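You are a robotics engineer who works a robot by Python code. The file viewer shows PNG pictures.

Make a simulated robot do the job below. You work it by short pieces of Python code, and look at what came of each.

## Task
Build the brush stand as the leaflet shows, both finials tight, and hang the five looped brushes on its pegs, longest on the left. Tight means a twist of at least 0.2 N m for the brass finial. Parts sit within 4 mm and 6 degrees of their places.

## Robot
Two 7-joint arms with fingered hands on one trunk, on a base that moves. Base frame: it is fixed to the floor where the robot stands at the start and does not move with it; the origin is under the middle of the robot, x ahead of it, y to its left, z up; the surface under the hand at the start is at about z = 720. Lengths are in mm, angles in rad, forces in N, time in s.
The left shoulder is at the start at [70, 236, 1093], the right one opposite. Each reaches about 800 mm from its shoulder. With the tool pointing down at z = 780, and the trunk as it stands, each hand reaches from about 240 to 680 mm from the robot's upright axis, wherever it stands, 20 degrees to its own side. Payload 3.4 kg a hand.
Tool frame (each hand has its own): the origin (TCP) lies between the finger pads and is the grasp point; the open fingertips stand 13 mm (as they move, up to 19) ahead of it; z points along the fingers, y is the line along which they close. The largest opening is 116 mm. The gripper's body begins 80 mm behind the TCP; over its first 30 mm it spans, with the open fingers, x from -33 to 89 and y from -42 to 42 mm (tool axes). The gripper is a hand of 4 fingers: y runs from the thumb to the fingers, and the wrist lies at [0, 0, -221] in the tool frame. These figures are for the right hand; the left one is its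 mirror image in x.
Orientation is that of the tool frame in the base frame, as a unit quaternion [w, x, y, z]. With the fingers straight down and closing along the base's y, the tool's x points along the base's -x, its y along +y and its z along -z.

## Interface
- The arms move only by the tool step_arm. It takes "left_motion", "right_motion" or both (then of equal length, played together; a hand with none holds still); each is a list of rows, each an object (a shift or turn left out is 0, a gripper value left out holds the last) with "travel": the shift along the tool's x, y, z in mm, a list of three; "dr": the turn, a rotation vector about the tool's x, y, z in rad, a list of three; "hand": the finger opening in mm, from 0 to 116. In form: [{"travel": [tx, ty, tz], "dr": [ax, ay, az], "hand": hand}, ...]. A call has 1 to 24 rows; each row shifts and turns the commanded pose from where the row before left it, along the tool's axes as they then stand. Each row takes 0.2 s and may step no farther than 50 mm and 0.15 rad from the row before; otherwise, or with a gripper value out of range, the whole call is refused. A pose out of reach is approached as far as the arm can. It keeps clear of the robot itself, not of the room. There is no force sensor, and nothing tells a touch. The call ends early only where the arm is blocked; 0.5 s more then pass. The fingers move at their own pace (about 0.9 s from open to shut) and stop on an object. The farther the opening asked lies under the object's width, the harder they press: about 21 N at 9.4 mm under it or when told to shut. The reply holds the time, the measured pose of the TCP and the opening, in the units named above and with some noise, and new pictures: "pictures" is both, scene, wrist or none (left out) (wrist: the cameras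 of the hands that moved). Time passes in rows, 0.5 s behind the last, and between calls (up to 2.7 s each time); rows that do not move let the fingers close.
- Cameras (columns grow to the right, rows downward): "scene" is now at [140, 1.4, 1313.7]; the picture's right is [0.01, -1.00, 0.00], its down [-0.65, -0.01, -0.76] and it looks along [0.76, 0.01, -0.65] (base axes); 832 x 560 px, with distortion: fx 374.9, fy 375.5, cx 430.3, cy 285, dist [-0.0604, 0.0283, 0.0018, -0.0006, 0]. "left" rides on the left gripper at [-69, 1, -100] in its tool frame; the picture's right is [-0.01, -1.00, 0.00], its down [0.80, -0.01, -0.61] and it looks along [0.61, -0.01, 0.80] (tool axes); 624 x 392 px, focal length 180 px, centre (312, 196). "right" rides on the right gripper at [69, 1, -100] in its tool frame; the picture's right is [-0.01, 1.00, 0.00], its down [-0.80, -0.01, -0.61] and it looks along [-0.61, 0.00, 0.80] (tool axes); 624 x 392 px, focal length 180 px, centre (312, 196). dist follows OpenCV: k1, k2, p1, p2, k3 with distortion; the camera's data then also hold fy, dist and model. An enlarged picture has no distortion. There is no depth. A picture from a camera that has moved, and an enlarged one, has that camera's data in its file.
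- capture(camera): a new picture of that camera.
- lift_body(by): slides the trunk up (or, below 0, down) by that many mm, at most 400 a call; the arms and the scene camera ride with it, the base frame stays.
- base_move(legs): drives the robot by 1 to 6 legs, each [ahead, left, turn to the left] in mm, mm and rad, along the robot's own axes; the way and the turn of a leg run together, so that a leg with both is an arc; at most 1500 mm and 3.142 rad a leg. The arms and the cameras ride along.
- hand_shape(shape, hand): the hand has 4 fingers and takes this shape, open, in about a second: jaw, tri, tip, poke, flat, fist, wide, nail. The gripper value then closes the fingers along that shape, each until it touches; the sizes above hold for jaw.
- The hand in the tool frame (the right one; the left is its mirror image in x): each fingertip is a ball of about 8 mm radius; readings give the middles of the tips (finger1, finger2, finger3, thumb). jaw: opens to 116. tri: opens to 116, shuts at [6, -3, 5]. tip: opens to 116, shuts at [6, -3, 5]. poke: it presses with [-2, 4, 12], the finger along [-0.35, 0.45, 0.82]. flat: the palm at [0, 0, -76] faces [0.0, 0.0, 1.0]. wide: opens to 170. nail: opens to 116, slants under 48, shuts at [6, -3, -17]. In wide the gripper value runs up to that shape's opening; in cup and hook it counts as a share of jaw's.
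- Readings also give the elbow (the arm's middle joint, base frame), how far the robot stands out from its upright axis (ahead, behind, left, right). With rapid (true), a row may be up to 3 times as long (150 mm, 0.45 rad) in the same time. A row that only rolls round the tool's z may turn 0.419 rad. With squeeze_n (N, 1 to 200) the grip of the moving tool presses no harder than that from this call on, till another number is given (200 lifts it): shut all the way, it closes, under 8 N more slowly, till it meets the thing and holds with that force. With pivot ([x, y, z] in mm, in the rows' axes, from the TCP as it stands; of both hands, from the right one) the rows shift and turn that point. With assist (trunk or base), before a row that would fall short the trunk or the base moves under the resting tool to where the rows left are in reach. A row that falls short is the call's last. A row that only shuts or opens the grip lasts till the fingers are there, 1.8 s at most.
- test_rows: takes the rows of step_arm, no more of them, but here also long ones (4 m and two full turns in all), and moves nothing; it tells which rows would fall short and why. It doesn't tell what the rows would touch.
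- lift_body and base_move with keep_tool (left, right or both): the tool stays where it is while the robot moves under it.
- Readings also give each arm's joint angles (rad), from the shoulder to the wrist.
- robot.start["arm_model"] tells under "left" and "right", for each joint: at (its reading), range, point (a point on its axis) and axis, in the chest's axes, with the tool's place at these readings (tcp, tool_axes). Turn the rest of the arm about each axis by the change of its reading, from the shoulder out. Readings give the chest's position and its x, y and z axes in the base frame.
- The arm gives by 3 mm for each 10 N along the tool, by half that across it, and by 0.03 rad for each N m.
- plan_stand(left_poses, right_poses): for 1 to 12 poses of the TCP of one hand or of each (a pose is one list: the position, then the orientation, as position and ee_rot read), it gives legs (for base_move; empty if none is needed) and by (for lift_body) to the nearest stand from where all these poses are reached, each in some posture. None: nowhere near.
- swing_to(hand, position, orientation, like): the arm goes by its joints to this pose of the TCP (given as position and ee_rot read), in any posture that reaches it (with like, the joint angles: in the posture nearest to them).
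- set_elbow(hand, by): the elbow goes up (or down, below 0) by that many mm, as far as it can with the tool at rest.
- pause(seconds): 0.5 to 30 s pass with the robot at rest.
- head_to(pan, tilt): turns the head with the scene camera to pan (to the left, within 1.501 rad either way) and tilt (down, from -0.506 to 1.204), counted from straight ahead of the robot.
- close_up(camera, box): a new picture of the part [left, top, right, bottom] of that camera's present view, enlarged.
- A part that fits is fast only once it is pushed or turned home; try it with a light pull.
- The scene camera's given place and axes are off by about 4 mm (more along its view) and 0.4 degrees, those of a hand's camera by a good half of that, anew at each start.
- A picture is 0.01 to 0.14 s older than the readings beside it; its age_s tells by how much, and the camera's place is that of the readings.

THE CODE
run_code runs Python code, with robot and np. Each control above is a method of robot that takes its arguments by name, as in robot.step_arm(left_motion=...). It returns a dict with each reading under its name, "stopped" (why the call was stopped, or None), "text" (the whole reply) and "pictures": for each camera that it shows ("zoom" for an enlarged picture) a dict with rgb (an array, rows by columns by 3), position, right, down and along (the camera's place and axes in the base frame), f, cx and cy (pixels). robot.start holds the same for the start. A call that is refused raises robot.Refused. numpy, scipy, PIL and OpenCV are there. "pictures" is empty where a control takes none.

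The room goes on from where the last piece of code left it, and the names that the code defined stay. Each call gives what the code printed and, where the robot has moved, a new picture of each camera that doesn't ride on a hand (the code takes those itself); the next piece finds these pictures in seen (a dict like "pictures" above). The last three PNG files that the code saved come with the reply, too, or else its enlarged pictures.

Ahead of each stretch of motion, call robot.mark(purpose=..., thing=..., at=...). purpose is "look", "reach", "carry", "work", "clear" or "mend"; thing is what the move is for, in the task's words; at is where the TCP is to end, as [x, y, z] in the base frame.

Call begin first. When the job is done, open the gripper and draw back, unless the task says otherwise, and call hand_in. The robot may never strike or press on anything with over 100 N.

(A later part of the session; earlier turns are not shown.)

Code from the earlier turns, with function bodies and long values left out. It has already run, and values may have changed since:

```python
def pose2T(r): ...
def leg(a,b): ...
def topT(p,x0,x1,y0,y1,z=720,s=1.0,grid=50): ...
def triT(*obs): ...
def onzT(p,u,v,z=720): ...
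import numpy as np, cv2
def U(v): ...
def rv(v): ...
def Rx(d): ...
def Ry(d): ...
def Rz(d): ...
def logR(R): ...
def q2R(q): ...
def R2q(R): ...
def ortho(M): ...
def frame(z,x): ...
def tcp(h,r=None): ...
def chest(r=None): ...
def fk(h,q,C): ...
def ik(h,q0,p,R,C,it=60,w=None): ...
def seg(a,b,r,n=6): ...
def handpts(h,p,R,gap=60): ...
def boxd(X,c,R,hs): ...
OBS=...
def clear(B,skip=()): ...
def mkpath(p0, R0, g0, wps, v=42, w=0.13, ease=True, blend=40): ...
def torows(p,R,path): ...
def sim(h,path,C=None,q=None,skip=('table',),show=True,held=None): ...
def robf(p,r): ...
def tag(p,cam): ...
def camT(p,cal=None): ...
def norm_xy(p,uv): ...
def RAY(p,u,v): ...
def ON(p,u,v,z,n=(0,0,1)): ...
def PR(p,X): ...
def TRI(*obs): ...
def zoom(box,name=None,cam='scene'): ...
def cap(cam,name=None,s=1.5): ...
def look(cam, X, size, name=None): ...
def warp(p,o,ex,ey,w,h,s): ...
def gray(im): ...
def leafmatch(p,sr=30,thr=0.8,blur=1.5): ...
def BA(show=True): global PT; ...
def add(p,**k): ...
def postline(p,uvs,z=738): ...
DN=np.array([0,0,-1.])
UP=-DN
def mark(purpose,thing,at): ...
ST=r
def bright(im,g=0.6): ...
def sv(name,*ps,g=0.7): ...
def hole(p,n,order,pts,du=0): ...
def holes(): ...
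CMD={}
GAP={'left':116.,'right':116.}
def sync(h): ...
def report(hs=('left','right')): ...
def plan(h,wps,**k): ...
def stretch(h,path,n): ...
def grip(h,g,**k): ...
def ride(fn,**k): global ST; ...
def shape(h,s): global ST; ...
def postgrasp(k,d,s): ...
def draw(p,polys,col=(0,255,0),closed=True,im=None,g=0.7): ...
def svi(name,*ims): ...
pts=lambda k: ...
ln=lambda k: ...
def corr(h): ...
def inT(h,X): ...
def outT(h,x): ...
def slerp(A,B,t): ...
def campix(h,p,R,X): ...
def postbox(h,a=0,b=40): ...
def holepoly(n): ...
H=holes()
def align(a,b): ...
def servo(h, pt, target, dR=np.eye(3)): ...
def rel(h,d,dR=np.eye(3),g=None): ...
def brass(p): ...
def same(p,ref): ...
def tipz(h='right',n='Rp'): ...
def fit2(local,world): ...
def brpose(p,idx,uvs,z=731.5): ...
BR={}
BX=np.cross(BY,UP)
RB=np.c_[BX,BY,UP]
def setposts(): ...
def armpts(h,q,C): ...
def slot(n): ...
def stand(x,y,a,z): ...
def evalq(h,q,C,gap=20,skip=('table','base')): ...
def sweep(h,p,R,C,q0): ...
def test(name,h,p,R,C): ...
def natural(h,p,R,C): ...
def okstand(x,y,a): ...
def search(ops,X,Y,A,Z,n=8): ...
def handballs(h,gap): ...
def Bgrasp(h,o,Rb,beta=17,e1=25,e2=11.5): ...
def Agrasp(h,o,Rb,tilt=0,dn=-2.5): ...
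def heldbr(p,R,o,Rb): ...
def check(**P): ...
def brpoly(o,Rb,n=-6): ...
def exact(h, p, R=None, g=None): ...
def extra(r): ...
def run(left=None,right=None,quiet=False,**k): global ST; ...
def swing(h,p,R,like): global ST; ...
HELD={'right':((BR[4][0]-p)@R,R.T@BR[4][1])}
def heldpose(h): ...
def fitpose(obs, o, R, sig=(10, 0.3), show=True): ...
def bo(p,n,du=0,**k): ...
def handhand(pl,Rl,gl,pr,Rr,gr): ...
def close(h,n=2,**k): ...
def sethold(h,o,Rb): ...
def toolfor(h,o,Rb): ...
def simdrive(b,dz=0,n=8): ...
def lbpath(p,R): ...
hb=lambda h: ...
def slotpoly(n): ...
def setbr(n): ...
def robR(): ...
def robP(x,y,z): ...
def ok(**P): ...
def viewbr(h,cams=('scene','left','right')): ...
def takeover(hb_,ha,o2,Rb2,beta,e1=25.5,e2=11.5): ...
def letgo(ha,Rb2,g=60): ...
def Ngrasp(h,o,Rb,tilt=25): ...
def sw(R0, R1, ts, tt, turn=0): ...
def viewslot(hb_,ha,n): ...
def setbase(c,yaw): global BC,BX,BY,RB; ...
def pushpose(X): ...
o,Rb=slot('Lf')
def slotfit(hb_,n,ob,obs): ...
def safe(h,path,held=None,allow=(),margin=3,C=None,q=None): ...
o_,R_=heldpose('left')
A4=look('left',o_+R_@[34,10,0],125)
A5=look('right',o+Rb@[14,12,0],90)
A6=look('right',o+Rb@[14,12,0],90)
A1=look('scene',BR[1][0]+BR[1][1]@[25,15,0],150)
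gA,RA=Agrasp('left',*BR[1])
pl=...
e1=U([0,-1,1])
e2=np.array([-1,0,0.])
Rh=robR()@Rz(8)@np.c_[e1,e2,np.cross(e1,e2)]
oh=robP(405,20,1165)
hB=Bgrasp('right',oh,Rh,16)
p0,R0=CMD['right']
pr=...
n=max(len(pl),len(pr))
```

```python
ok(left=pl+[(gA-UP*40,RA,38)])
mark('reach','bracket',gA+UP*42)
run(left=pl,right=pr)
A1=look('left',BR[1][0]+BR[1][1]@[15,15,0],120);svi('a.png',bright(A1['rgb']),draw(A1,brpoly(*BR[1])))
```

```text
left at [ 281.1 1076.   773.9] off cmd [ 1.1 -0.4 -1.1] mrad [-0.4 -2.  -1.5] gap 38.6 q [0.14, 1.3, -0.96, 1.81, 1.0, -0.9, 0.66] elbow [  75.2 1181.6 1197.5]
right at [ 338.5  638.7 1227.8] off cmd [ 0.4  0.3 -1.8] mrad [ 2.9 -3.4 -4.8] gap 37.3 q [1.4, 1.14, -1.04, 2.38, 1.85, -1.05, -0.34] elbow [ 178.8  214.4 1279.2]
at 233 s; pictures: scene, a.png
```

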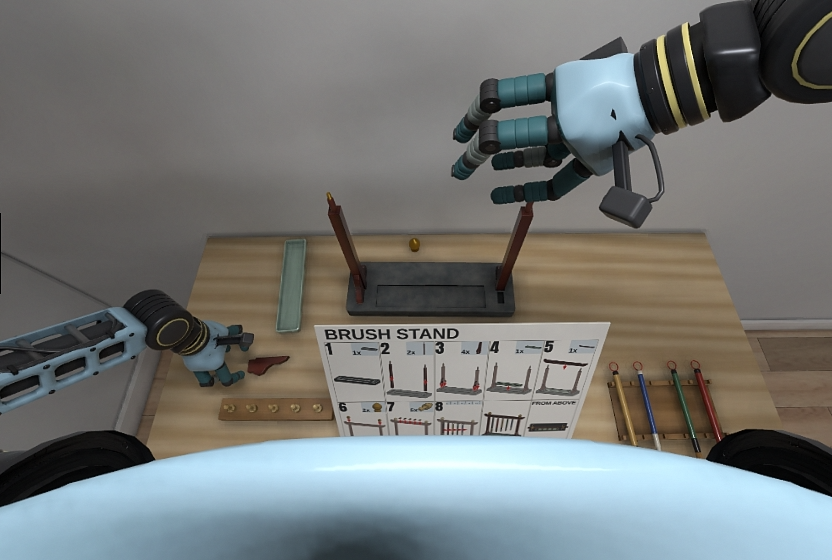

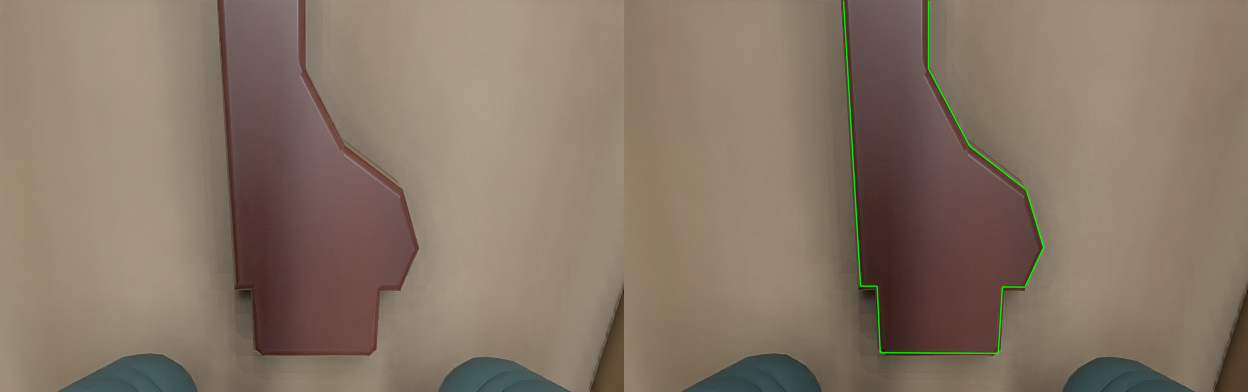

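```python
mark('reach','bracket',gA)
run(left=plan('left',[(gA+[-0.5,0,0.3],RA,36)],v=20),quiet=True)
close('left');print(ST['left_fingertips']);sethold('left',*BR[1])
assert 33<ST['left_fingertips'][0][1]-ST['left_fingertips'][3][1]<42
hA=toolfor('left',oh,Rh);p0,R0=CMD['left']
pl=plan('left',[(p0+[20,0,60],R0),(np.array([365,1010,940.]),slerp(R0,hA[1],0.45)),(np.array([375,900,1120.]),slerp(R0,hA[1],0.9)),(hA[0]+[0,50,5],hA[1]),hA],v=42)
safe('left',pl,held=hb('left'));ok(left=pl);print(min(handhand(*a,*CMD['right'],38) for a in pl))
mark('carry','bracket',hA[0])
run(left=pl)
A1,A2,A3=viewbr('left')
```

```text
left at [ 281.5 1075.5  734.6] off cmd [ 2.  -0.9  1.3] mrad [ 3.5 -2.7 -3.4] gap 15.4 q [0.14, 1.18, -0.98, 1.65, 0.96, -0.86, 0.61] elbow [  78.4 1170.5 1164.5]
[[-19.5, 20.3, 4.6], [18.9, 6.9, 4.4], [19.2, -7.0, 5.2], [-17.1, -20.2, 4.6]]
held [-26.   14.4   9.1] [[-1.0, -0.0, -0.0], [0.0, -1.0, -0.0], [-0.0, -0.0, 1.0]]
left 17 rows; ik err 0.0 q [0.87, 0.9, -0.74, 2.26, 1.59, -1.26, 1.3] q2max 1.48 elbow [ 200.  1127.1 1185.4] {'hand-table': (20, 0), 'held-table': (19, 0)}
71.49655056158343
left at [ 361.7  731.2 1152.2] off cmd [ 0.3 -0.7 -0.9] mrad [ 0.7 -2.  -1.1] gap 15.2 q [0.89, 0.91, -0.76, 2.27, 1.59, -1.24, 1.31] elbow [ 200.8 1131.9 1188.5]
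at 241 s; pictures: scene, a.png, b.png
```

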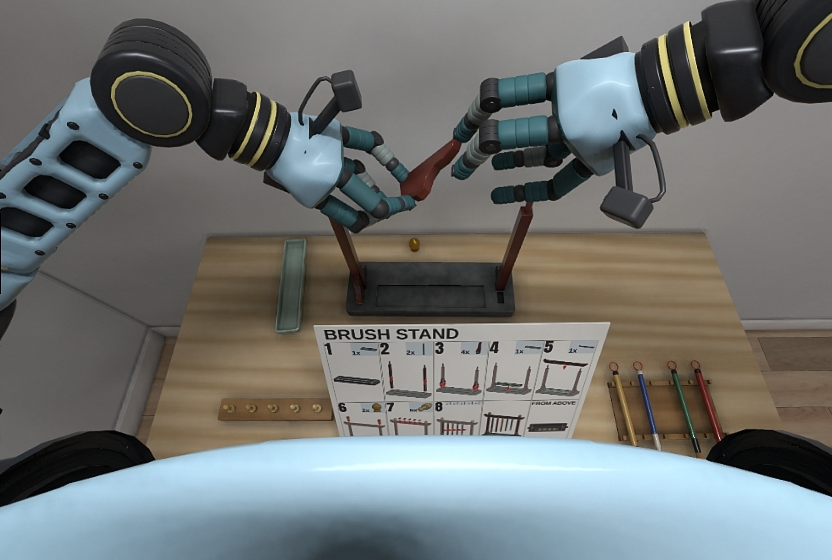

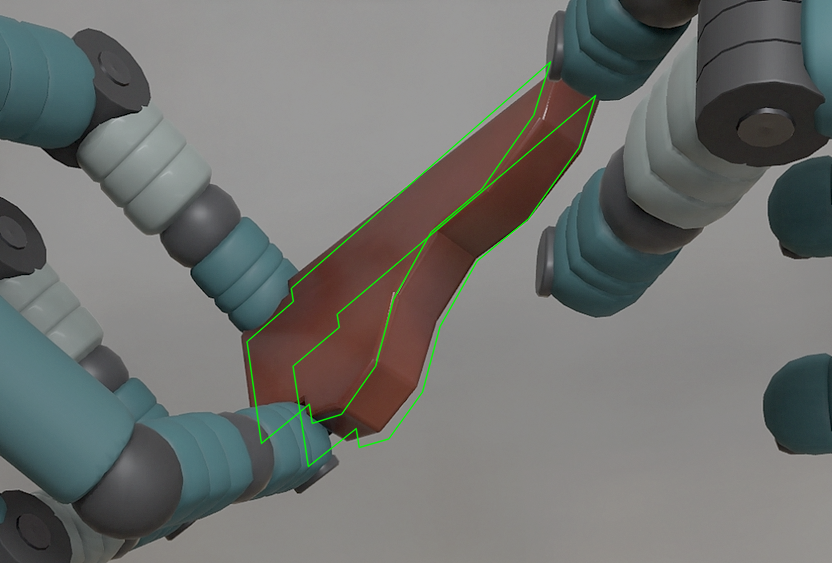

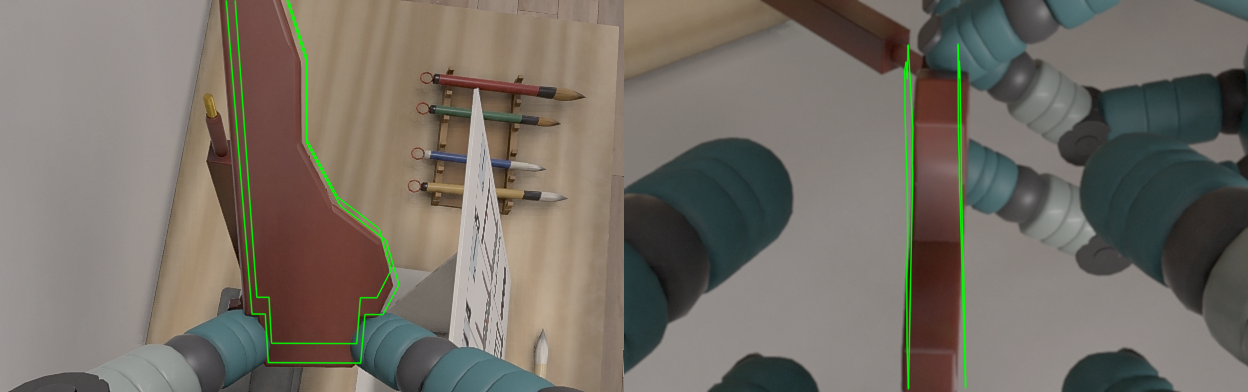

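```python
ob=bo(A2,-6,p1=(245,312),p3=(265,365),p4=(356,366),p6=(380,316),p7=(393,282),p8=(378,235),p10=(302,143),p11=(301,62))
ob+=bo(A3,6,624,p12=(903,350),p10=(912,241),p8=(917,124),p7=(920,79))+bo(A3,-6,624,p12=(955,351),p10=(961,241),p8=(966,125),p7=(968,80))
ob+=bo(A1,-6,p3=(242,335),p10=(439,233),p8=(374,363),p7=(337,406))+bo(A1,6,p10=(477,260),p8=(416,387),p7=(381,431))
o2,Rb2=fitpose(ob,*heldpose('left'))
takeover('right','left',o2,Rb2,15.5,25,11.5)
assert 18<ST['right_fingertips'][1][1]-ST['right_fingertips'][2][1]<28
letgo('left',Rb2,80)
A1,A2,A3=viewbr('right')
```

```text
shift [ 0.  -1.  -0.7] turn deg [-2.4 -2.5 -0.8] errs [0.5 0.6 0.5 0.5 0.5 0.8 1.1 1.8 0.9 1.6 1.9 1.9 0.3 0.5 1.  0.9 0.4 2.  1.6 0.8 0.6 0.6 0.2]
hands apart 7.4
right 5 rows; ik err 0.1 q [1.34, 0.95, -1.18, 2.3, 1.63, -0.96, -0.23] elbow [ 218.9  246.2 1257.6] {}
right at [ 353.1  688.5 1181.9] off cmd [ 0.1  0.6 -1.4] mrad [ 1.4 -5.5 -6.7] gap 2.2 q [1.34, 0.96, -1.19, 2.32, 1.61, -0.95, -0.22] elbow [ 219.2  244.  1259.5]
[[19.6, 6.3, 3.9], [-19.2, 9.5, 3.8], [-19.0, -10.4, 3.8], [19.1, -4.1, 3.0]]
held [-22.3  -0.2  31. ] [[-0.28, 0.96, -0.0], [0.0, -0.0, -1.0], [-0.96, -0.28, -0.0]]
left at [ 354.9  777.9 1183.5] off cmd [ 0.4 -1.1 -0.5] mrad [ 2.5 -2.3 -0.8] gap 78.2 q [0.86, 1.07, -0.61, 2.3, 1.79, -1.27, 1.22] elbow [ 172.4 1157.6 1215.1]
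at 247 s; pictures: scene, a.png, b.png
```

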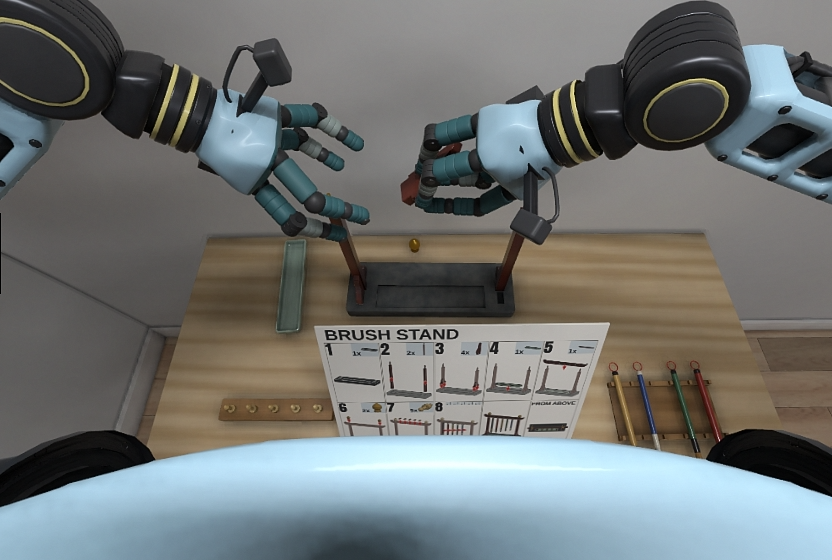

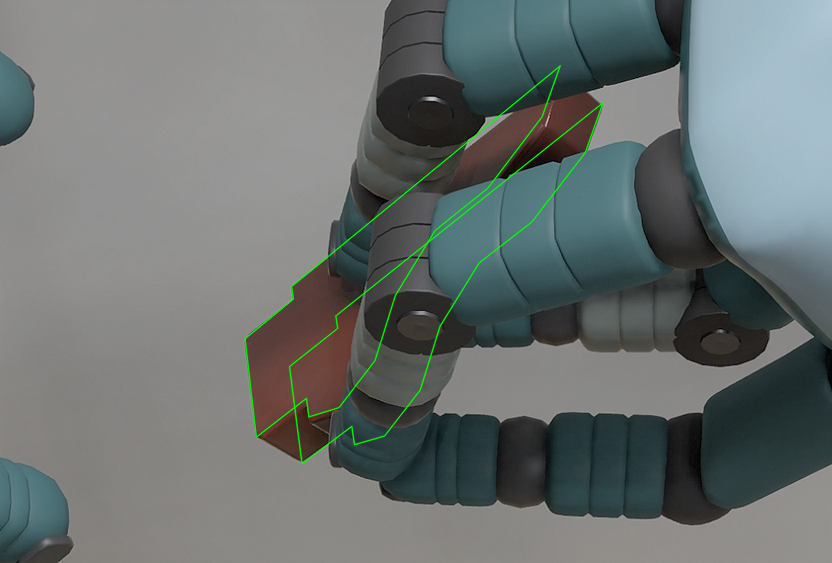

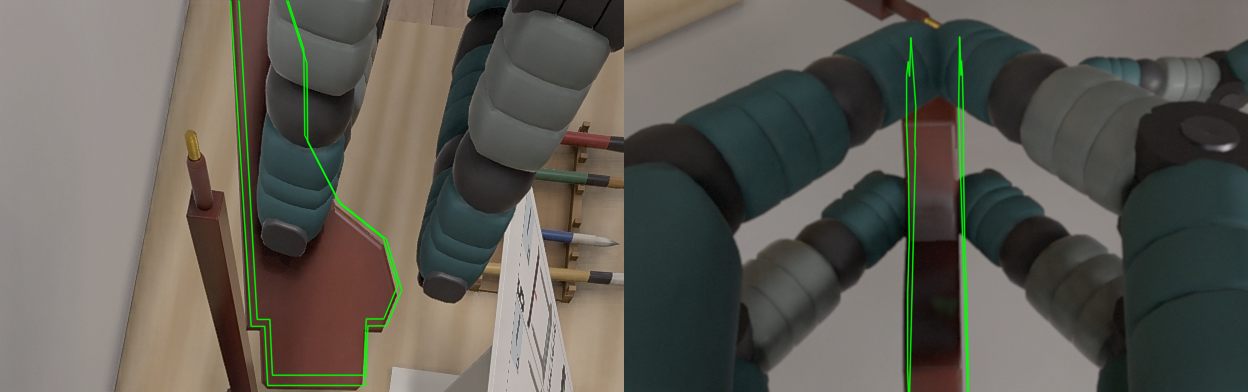

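```python
ob=bo(A2,-6,p1=(246,329),p3=(263,389),p4=(362,389),p5=(366,332),p6=(383,331),p7=(398,294),p8=(382,243))
ob+=bo(A3,6,624,p8=(906,123),p10=(905,239),p12=(905,365))+bo(A3,-6,624,p8=(956,124),p10=(957,239),p12=(961,366))
ob+=bo(A1,-6,p3=(245,340),p4=(257,436))+bo(A1,6,p4=(301,461),p0=(602,104))
sethold('right',*fitpose(ob,*heldpose('right'),sig=(3,0.04)))
A0=look('scene',H['Rp']-BX*20,130);svi('c.png',draw(A0,slotpoly('Rf')))
o,Rb=slot('Rf');tp=toolfor('right',o+UP*18.5,Rb);p0,R0=CMD['right'];R1=tp[1]
pr=plan('right',[(np.array([395,520,1150.]),slerp(R0,R1,0.1)),(np.array([430,400,1020.]),slerp(R0,R1,0.4)),(np.array([425,410,880.]),slerp(R0,R1,0.85)),(tp[0]+[0,-60,40],R1),(tp[0]+[-2,-10,8],R1),(tp[0]+[-0.5,0,0],R1)],v=40,w=0.13,blend=22)
pv=np.array([366,805,905.]);Rv=frame([0.1,-0.85,-0.5],DN);print(campix('left',pv,Rv,o+Rb@[10,15,0]))
p0,R0=CMD['left'];pl=plan('left',[(np.array([362,840,1080.]),slerp(R0,Rv,0.6),40),(pv,Rv,40)],v=30)
sim('right',pr,held=hb('right'));sim('left',pl);check(left=pl,right=pr)
n=max(len(pl),len(pr));print([round(handhand(*a,*b_)) for a,b_ in zip(stretch('left',pl,n),stretch('right',pr,n))])
```

```text
shift [-0.9 -1.   0.9] turn deg [ 0.  -0.2 -0.1] errs [0.4 0.4 0.4 1.  0.6 0.4 0.3 0.8 0.3 0.6 0.8 0.7 0.3 0.3 0.3 0.5 0.2]
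held [-23.   -1.   32.2] [[-0.28, 0.96, 0.0], [-0.0, -0.0, -1.0], [-0.96, -0.28, 0.0]]
[299.9  95.7 411.5]
right 18 rows; ik err 0.1 q [0.81, 0.69, -1.56, 1.7, 0.61, -1.1, -0.3] elbow [ 207.   301.9 1132.2] {'hand-leaf': (29, 13), 'hand-strut': (43, 17), 'hand-base': (24, 17), 'hand-postR': (5, 17), 'hand-tipR': (58, 15), 'hand-brRb': (24, 17), 'hand-buRb': (30, 17), 'arm-leaf': (10, 17), 'arm-postR': (37, 17), 'arm-tipR': (41, 17), 'held-table': (34, 17), 'held-base': (5, 17), 'held-postR': (0, 17), 'held-tipR': (43, 5), 'held-brRb': (21, 17), 'held-buRb': (21, 17)}
left 12 rows; ik err 0.3 q [0.17, 0.95, -0.72, 1.76, 1.95, -0.82, 0.1] elbow [  95.1 1137.3 1120.9] {'hand-leaf': (21, 7), 'hand-postL': (20, 11), 'hand-tipL': (27, 7)}
['every row is in reach']
['every row is in reach']
[71, 115, 163, 210, 256, 293, 324, 350, 372, 377, 366, 356, 345, 312, 272, 235, 210, 198]
at 247 s; pictures: scene, c.png
```

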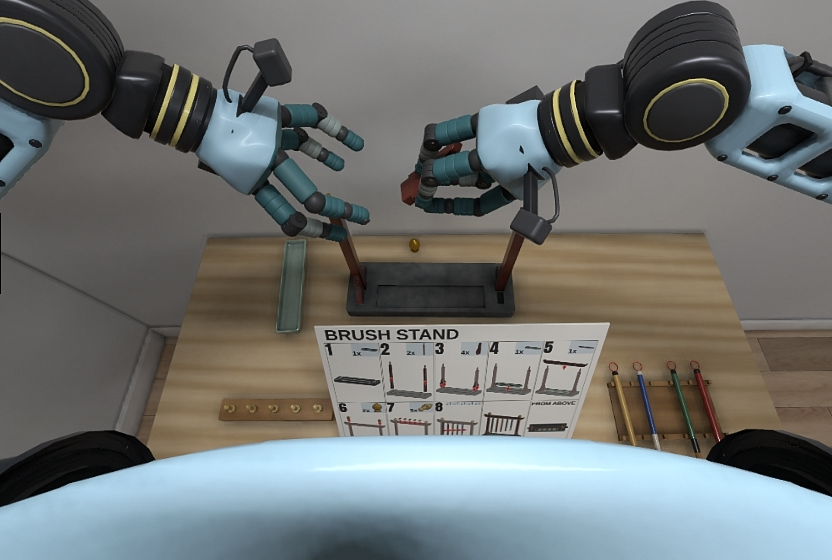

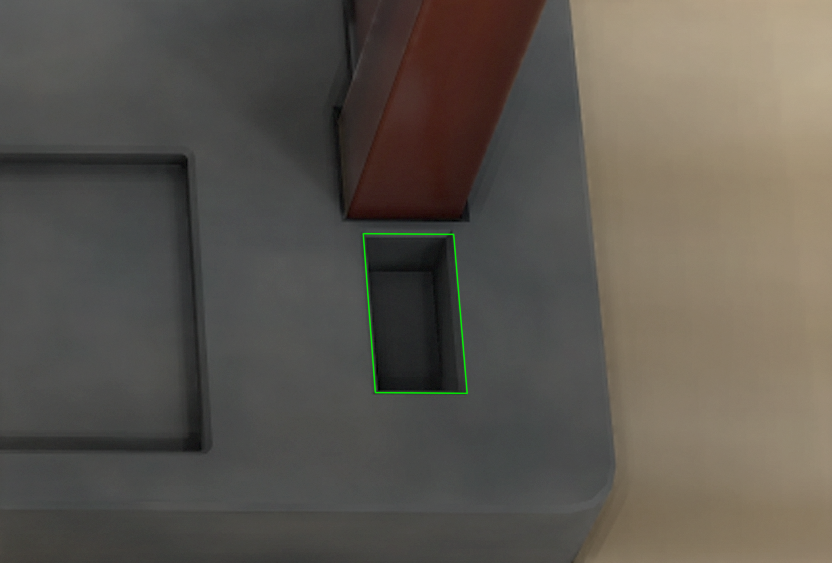

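```python
p0,R0=CMD['right']
pr1=plan('right',[(np.array([395,520,1150.]),slerp(R0,R1,0.1)),(np.array([430,400,1020.]),slerp(R0,R1,0.4)),(np.array([425,410,880.]),slerp(R0,R1,0.85)),(tp[0]+[3,-75,48],R1)],v=40,w=0.13,blend=22)
safe('right',pr1,held=hb('right'));safe('left',pl)
mark('carry','bracket',tp[0])
run(left=pl,right=pr1)
t=exact('right',tp[0],R1)[0]
pr=plan('right',[(t+[-2,-10,8],R1),(t+[-0.5,0,0],R1)],v=24,blend=14)
sim('right',pr+[(t-UP*20,R1,0)],held=hb('right'));safe('right',pr,allow=('held',),held=hb('right'))
run(right=pr)
o_,R_=heldpose('right');print((o_-o)@RB)
A4=look('right',o_+R_@[36,10,0],125);A5=look('left',o+Rb@[8,10,0],75);A6=look('right',o+Rb@[10,10,0],60)
sv('a.png',A5,A4,g=0.55);svi('b.png',draw(A5,brpoly(o_,R_,-6)+slotpoly('Rf')),bright(A6['rgb'],0.55))
```

```text
right 16 rows; ik err 0.1 q [0.87, 0.96, -1.52, 1.88, 0.74, -1.07, -0.43] q2max 1.43 elbow [ 178.8  245.5 1175.7] {'hand-leaf': (28, 13), 'hand-postR': (23, 15)}
left 12 rows; ik err 0.3 q [0.17, 0.95, -0.72, 1.76, 1.95, -0.82, 0.1] q2max 1.33 elbow [  95.1 1137.3 1120.9] {'hand-leaf': (21, 7), 'hand-postL': (20, 11), 'hand-tipL': (27, 7)}
left at [366.  803.9 904.5] off cmd [-0.  -1.1 -0.5] mrad [ 4.9  1.5 -4.1] gap 39.8 q [0.18, 0.97, -0.74, 1.78, 1.96, -0.8, 0.1] elbow [  97.2 1138.1 1124.3]
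right at [410.7 467.1 839.2] off cmd [ 1.1  1.1 -1.3] mrad [-0.7 -4.3 -3.5] gap 2.1 q [0.86, 0.97, -1.51, 1.89, 0.72, -1.08, -0.42] elbow [ 176.   243.  1174.4]
right 7 rows; ik err 0.2 q [0.78, 0.67, -1.57, 1.64, 0.58, -1.06, -0.31] elbow [ 205.4  307.2 1123.9] {'hand-leaf': (34, 0), 'hand-strut': (24, 6), 'hand-base': (6, 6), 'hand-postR': (5, 6), 'hand-tipR': (58, 2), 'hand-brRb': (24, 6), 'hand-buRb': (24, 6), 'arm-leaf': (2, 6), 'arm-postR': (37, 6), 'arm-tipR': (42, 5), 'held-table': (15, 6), 'held-base': (-14, 6), 'held-postR': (0, 6), 'held-brRb': (19, 6), 'held-buRb': (21, 6)}
right 6 rows; ik err 0.2 q [0.8, 0.7, -1.55, 1.71, 0.6, -1.11, -0.3] q2max 0.94 elbow [ 206.   299.7 1131.4] {'hand-leaf': (34, 0), 'hand-base': (26, 5), 'hand-postR': (6, 5), 'hand-brRb': (25, 5), 'hand-buRb': (32, 5), 'arm-leaf': (10, 5), 'held-base': (6, 5), 'held-postR': (1, 5), 'held-brRb': (22, 5), 'held-buRb': (23, 5)}
right at [405.3 541.4 793.1] off cmd [ 0.2  1.5 -0.8] mrad [-0.7 -4.3 -3.5] gap 2.1 q [0.82, 0.7, -1.58, 1.73, 0.6, -1.11, -0.28] elbow [ 208.6  297.7 1131.9]
[-1.2  0.2 19.2]
at 253 s; pictures: scene, a.png, b.png
```

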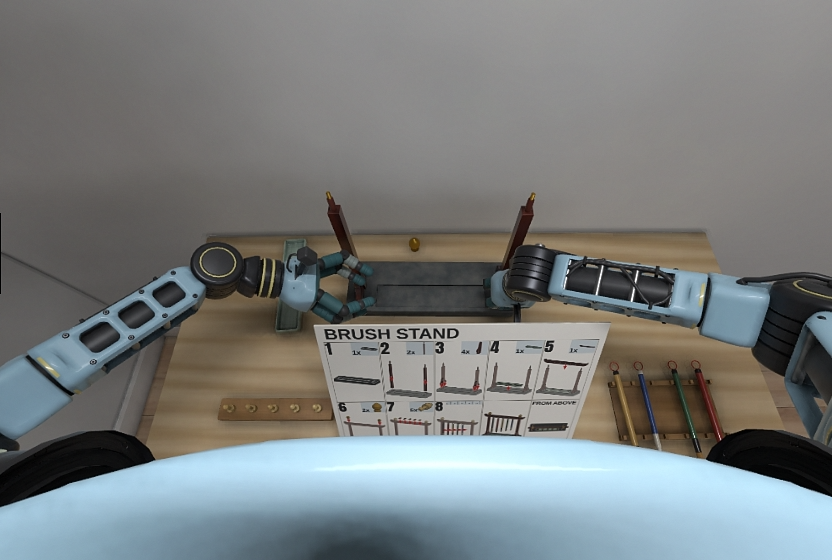

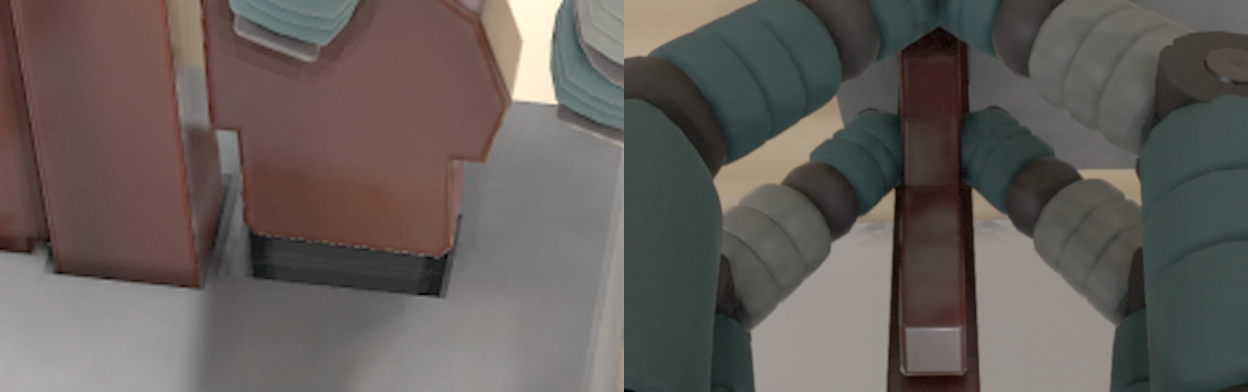

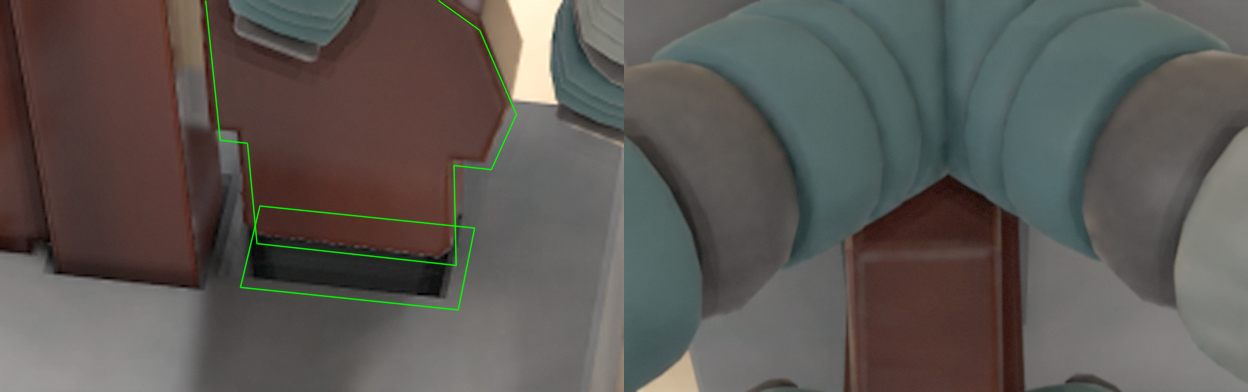

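```python
report()
print(CMD['right'], GAP, HELD.keys() if hasattr(HELD,'keys') else HELD)
print(o,Rb)
import inspect
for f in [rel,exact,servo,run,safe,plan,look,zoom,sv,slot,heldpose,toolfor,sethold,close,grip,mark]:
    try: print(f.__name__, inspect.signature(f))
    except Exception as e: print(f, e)
```

```text
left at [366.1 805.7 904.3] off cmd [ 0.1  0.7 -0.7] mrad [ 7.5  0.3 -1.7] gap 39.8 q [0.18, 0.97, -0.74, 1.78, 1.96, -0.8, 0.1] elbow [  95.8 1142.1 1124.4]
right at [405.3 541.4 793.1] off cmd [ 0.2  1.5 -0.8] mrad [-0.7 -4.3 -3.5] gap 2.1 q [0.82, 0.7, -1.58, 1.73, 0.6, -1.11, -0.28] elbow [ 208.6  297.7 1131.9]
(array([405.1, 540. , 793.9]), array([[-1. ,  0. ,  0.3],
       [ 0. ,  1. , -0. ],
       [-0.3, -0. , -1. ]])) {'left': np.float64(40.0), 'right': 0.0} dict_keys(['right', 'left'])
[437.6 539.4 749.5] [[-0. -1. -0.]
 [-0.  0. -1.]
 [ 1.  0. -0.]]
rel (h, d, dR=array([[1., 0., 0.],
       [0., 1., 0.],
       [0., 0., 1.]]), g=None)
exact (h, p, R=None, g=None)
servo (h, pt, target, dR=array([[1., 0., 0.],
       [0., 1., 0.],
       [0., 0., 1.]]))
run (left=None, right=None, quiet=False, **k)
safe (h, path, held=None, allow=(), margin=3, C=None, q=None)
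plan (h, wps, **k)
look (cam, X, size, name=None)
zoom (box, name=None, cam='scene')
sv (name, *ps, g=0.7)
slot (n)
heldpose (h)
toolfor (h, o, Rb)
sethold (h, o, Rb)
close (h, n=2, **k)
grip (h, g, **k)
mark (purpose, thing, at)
at 253 s; pictures: none, as the robot has not moved
```

```python
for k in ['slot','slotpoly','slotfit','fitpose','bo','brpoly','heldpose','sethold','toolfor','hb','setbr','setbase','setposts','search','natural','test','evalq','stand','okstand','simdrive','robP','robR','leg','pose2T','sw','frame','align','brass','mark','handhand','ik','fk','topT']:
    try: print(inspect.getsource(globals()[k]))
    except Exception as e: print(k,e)
np.set_printoptions(precision=2,suppress=True)
for k,v in OBS.items(): print(k,v[0],v[2])
```

```text
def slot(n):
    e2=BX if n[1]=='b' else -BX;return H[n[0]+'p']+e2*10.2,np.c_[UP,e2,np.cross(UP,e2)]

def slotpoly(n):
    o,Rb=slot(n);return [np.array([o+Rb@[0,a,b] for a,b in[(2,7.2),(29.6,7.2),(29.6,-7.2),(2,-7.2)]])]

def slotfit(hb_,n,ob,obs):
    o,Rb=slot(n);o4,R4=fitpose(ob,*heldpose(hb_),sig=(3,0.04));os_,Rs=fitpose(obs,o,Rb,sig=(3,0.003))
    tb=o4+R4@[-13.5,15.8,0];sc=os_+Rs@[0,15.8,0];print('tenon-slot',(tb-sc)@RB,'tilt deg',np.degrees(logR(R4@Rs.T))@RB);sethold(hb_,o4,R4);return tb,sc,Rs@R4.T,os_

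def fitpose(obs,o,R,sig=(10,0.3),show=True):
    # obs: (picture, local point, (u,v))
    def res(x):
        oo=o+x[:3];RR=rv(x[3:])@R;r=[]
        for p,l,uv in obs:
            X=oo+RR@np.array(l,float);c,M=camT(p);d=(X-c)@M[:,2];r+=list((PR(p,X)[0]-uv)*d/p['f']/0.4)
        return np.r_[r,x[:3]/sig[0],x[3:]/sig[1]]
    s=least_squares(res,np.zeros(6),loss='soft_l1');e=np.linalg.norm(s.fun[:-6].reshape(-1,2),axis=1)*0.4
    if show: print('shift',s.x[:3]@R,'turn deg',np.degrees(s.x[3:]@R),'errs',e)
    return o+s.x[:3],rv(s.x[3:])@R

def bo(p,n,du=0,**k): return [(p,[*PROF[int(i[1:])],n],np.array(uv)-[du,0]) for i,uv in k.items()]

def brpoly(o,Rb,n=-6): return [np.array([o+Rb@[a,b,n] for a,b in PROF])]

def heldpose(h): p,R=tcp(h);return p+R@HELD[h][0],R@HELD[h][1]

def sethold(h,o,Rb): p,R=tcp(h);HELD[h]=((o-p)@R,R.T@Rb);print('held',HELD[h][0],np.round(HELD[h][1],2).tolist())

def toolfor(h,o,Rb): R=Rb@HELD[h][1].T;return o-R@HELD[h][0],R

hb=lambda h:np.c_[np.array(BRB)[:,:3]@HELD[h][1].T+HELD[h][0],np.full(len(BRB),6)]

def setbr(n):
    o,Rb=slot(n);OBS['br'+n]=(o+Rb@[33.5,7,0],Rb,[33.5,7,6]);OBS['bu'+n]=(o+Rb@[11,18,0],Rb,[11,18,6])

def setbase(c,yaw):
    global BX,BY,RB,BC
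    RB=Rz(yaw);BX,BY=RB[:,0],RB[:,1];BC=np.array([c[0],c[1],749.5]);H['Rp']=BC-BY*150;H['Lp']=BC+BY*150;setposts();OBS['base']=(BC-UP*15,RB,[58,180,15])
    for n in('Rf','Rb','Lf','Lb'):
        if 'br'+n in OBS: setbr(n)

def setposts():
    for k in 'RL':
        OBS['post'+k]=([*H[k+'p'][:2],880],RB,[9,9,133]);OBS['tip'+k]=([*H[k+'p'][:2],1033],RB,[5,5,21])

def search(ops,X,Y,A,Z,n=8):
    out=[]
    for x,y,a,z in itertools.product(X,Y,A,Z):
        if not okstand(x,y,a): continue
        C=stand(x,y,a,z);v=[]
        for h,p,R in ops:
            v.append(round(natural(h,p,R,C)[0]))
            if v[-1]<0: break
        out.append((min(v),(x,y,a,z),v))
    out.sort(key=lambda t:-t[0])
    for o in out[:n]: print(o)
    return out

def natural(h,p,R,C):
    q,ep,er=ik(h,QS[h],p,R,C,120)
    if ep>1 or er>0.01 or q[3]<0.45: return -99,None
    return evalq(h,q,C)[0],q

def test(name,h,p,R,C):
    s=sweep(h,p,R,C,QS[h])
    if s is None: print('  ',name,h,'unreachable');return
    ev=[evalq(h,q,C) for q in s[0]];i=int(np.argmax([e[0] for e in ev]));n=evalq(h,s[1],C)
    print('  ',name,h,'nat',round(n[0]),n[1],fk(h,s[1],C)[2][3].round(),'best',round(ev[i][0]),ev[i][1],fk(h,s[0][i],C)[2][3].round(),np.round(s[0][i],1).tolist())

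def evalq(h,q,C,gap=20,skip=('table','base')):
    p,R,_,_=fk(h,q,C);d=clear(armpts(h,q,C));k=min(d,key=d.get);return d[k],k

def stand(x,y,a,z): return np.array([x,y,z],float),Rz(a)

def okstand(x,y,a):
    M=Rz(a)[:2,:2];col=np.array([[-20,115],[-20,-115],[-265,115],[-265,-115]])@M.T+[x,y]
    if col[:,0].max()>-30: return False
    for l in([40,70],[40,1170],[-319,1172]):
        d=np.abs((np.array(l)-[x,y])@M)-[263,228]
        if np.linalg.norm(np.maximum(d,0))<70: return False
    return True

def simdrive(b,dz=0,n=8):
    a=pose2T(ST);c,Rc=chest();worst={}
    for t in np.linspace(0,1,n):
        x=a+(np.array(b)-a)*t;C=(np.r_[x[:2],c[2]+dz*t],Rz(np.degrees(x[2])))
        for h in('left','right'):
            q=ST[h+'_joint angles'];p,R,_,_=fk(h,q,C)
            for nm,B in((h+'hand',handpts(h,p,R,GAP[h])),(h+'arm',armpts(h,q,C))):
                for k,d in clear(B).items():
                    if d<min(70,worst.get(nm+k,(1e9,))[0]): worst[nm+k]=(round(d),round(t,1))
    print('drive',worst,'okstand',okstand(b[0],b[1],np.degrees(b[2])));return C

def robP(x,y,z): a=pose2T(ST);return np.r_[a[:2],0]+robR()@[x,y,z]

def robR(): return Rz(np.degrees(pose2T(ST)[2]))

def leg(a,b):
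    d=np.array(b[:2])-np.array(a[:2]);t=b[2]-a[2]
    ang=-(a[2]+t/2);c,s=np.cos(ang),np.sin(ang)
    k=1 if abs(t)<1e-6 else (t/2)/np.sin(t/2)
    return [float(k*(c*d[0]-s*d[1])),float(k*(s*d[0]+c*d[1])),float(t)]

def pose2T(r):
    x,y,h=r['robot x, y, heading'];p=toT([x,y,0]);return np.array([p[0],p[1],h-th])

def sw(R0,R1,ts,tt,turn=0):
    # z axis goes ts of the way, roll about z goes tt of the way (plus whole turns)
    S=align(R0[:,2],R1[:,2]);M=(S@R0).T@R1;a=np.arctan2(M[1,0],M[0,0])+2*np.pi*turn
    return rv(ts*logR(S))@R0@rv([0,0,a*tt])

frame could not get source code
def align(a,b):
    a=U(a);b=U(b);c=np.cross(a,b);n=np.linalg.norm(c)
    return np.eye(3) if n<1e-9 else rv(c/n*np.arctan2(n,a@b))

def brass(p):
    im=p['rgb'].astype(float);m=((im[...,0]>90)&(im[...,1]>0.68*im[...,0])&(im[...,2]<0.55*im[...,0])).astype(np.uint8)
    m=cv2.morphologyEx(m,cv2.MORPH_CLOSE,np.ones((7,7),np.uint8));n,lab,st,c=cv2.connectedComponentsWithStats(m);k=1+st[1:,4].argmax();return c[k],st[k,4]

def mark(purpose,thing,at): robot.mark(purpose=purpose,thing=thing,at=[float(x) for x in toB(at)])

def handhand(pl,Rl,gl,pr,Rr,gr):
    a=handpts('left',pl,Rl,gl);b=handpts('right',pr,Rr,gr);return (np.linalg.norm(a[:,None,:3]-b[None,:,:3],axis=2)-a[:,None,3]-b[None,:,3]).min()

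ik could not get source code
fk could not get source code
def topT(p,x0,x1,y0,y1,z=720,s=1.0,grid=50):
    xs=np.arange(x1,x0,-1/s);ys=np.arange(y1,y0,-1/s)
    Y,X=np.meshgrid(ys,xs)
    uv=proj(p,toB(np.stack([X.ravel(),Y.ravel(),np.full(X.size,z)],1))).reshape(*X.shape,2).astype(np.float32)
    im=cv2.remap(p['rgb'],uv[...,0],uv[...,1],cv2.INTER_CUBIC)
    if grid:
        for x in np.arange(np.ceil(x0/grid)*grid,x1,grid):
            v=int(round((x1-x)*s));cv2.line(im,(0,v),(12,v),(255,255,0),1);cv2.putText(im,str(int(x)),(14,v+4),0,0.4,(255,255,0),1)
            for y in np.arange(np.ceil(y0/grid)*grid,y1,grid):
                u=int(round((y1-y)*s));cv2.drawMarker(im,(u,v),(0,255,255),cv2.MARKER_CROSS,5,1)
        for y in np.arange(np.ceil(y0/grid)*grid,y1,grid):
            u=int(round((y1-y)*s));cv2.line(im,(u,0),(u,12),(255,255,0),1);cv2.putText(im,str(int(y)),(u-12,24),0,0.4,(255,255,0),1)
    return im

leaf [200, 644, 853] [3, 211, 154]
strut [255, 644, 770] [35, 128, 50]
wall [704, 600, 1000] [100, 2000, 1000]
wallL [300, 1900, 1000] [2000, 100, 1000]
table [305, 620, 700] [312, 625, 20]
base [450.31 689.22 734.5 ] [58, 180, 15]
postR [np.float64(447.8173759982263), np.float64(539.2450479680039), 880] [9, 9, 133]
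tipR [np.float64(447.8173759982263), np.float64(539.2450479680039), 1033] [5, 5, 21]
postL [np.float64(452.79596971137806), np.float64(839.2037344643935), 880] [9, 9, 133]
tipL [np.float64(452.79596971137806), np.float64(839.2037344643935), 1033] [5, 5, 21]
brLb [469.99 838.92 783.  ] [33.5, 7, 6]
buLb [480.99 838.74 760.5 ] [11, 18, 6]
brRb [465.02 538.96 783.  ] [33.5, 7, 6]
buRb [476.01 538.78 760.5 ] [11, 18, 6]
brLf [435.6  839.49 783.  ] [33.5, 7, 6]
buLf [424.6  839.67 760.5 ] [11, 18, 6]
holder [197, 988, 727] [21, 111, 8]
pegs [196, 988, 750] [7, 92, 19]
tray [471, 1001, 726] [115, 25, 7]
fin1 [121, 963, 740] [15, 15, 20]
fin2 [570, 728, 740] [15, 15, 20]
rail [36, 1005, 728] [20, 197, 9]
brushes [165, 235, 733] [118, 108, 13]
at 253 s; pictures: none, as the robot has not moved
```

```python
np.set_printoptions(precision=1,suppress=True)
o,Rb=slot('Rf')
mark('carry','bracket into the right front slot',toolfor('right',o,Rb)[0])
p=plan('right',[rel('right',[0.9,0,-4.3])]);safe('right',p,allow=('hand-post','hand-br','hand-bu','arm-leaf'))
run(right=p)
oh,Rh=heldpose('right');print(oh-o)
A=look('left',o+Rb@[5,14,0],75);B=look('right',o+Rb@[10,14,0],90)
svi('a.png',draw(A,slotpoly('Rf')+brpoly(oh,Rh)),draw(B,slotpoly('Rf')));sv('b.png',A,B)
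```

```text
right 1 rows; ik err 0.1 q [0.82, 0.69, -1.58, 1.7, 0.61, -1.1, -0.3] q2max 0.69 elbow [ 208.   300.9 1130.8] {'hand-base': (21, 0), 'hand-postR': (5, 0), 'hand-brRb': (24, 0), 'hand-buRb': (29, 0), 'arm-leaf': (9, 0)}
right at [406.1 540.6 788.3] off cmd [ 0.2  0.6 -1.3] mrad [ 2.7 -2.2 -3. ] gap 2.1 q [0.81, 0.7, -1.58, 1.71, 0.6, -1.09, -0.28] elbow [ 207.9  297.4 1131.2]
[-0.5 -0.5 14.3]
at 253 s; pictures: scene, a.png, b.png
```

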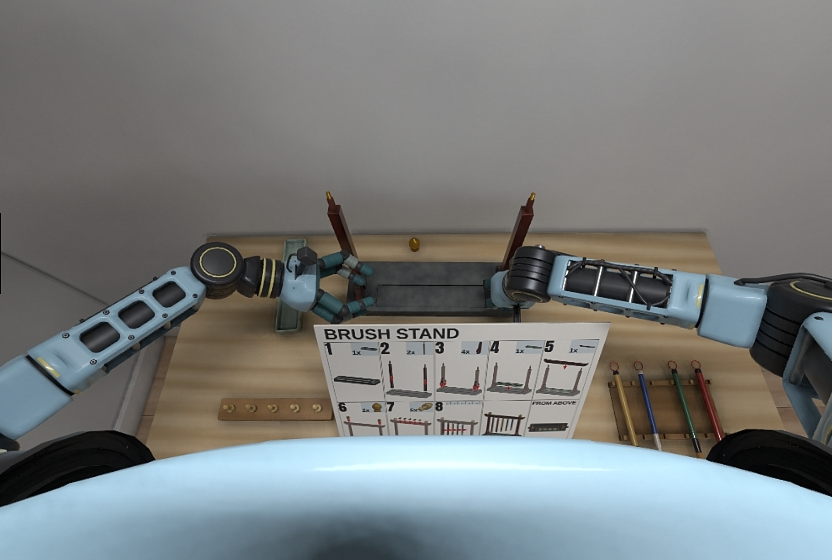

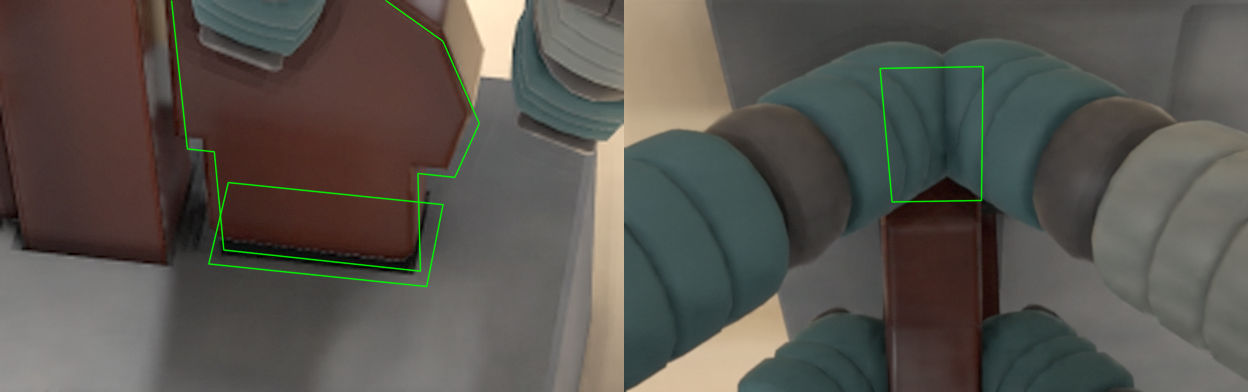

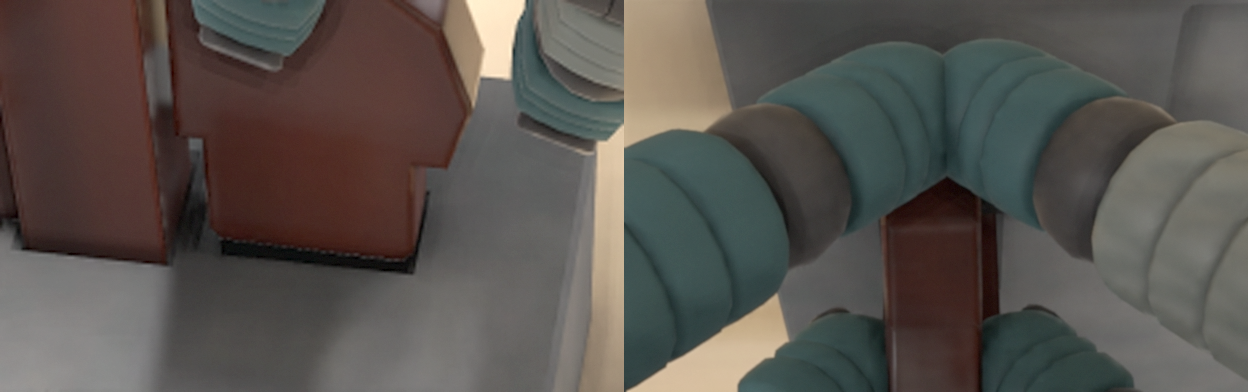

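```python
p=plan('right',[rel('right',[-0.3,0.2,-4.5])]);safe('right',p,allow=('hand-post','hand-br','hand-bu','arm-leaf'))
run(right=p)
oh,Rh=heldpose('right');print(oh-o)
A=look('left',o+Rb@[5,14,0],75);B=look('right',o+Rb@[10,14,0],90)
sv('b.png',A,B)
```

```text
right 1 rows; ik err 0.0 q [0.81, 0.69, -1.58, 1.69, 0.61, -1.09, -0.3] q2max 0.69 elbow [ 207.8  302.5 1128.8] {'hand-base': (17, 0), 'hand-postR': (5, 0), 'hand-brRb': (24, 0), 'hand-buRb': (27, 0), 'arm-leaf': (8, 0)}
right at [405.  541.  783.1] off cmd [-0.7  0.8 -2. ] mrad [ 2.7 -2.2 -3. ] gap 2.1 q [0.81, 0.69, -1.58, 1.7, 0.59, -1.09, -0.28] elbow [ 207.1  299.2 1128.9]
[-1.6 -0.1  9.1]
at 254 s; pictures: scene, b.png
```

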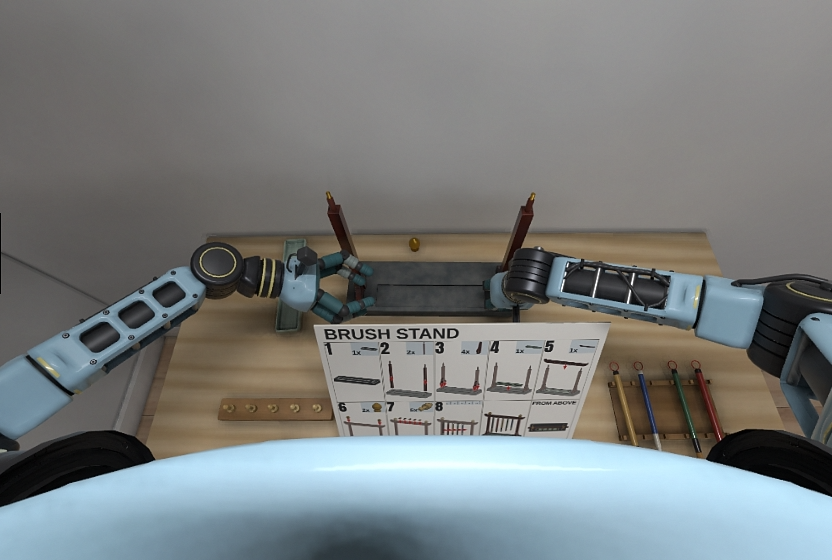

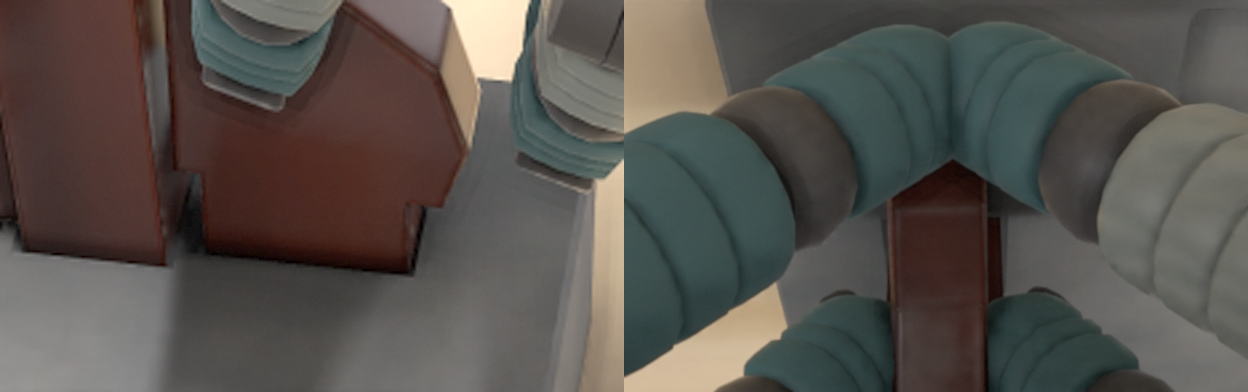

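```python
mark('work','press the right front bracket home',toolfor('right',o,Rb)[0])
p=[rel('right',[0,0,-6]),rel('right',[0,0,-11.5])];safe('right',p,allow=('hand-post','hand-br','hand-bu','arm-leaf'))
run(right=p)
oh,Rh=heldpose('right');print(oh-o)
A=look('left',o+Rb@[5,14,0],75);B=look('right',o+Rb@[10,14,0],90)
sv('b.png',A,B)
```

```text
right 2 rows; ik err 0.1 q [0.8, 0.67, -1.59, 1.65, 0.59, -1.06, -0.3] q2max 0.68 elbow [ 207.3  306.7 1124.4] {'hand-strut': (24, 1), 'hand-base': (6, 1), 'hand-postR': (5, 1), 'hand-brRb': (24, 0), 'hand-buRb': (24, 1), 'arm-leaf': (2, 1)}
right at [407.6 540.6 774. ] off cmd [1.9 0.4 0.4] mrad [ 2.  -5.  -3.1] gap 2.0 q [0.79, 0.67, -1.58, 1.66, 0.58, -1.06, -0.28] elbow [ 207.4  306.6 1123.1]
[ 1.  -0.5  0.1]
at 255 s; pictures: scene, b.png
```

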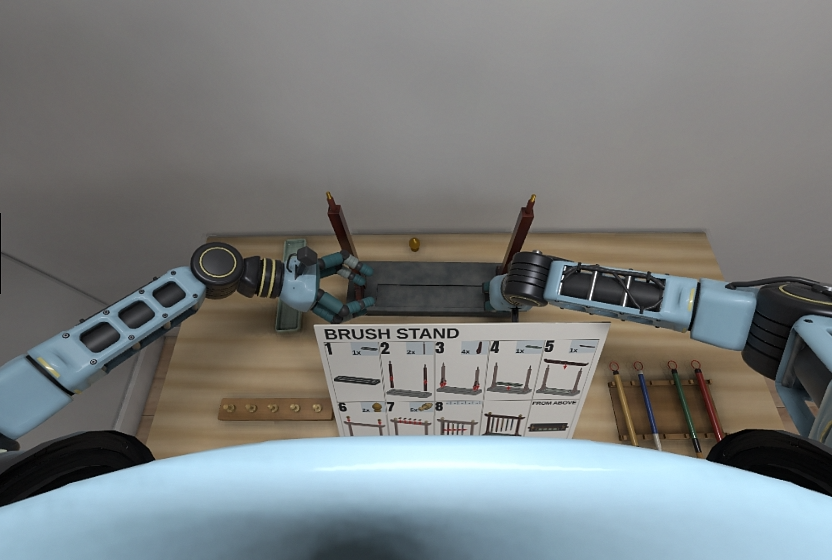

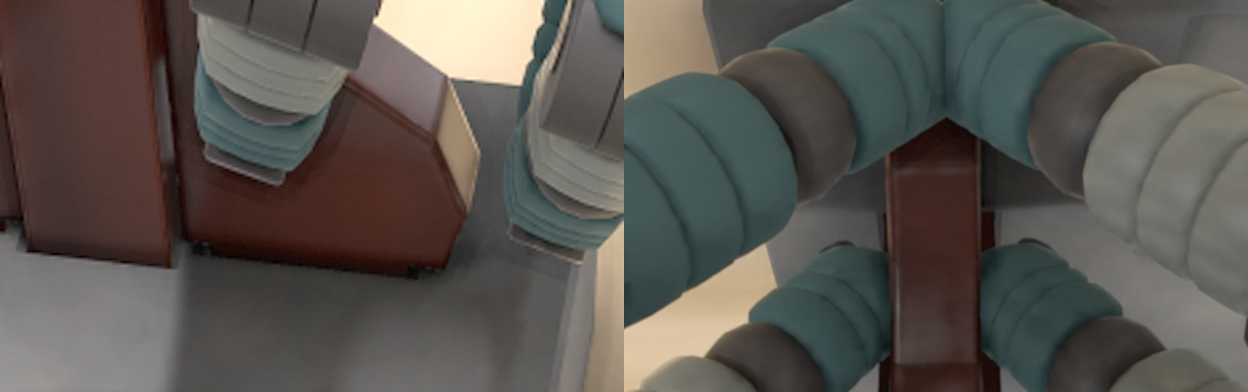

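```python
run(right=[rel('right',[0,0,-3])])
A=look('left',o+Rb@[5,14,0],75);B=look('left',o+Rb@[25,0,0],140)
sv('b.png',A,B)
```

```text
right at [406.1 540.9 772.6] off cmd [0.4 0.8 2. ] mrad [ 2.4 -9.4 -3. ] gap 2.0 q [0.79, 0.67, -1.58, 1.65, 0.57, -1.06, -0.28] elbow [ 207.5  305.3 1124.5]
at 259 s; pictures: scene, b.png
```

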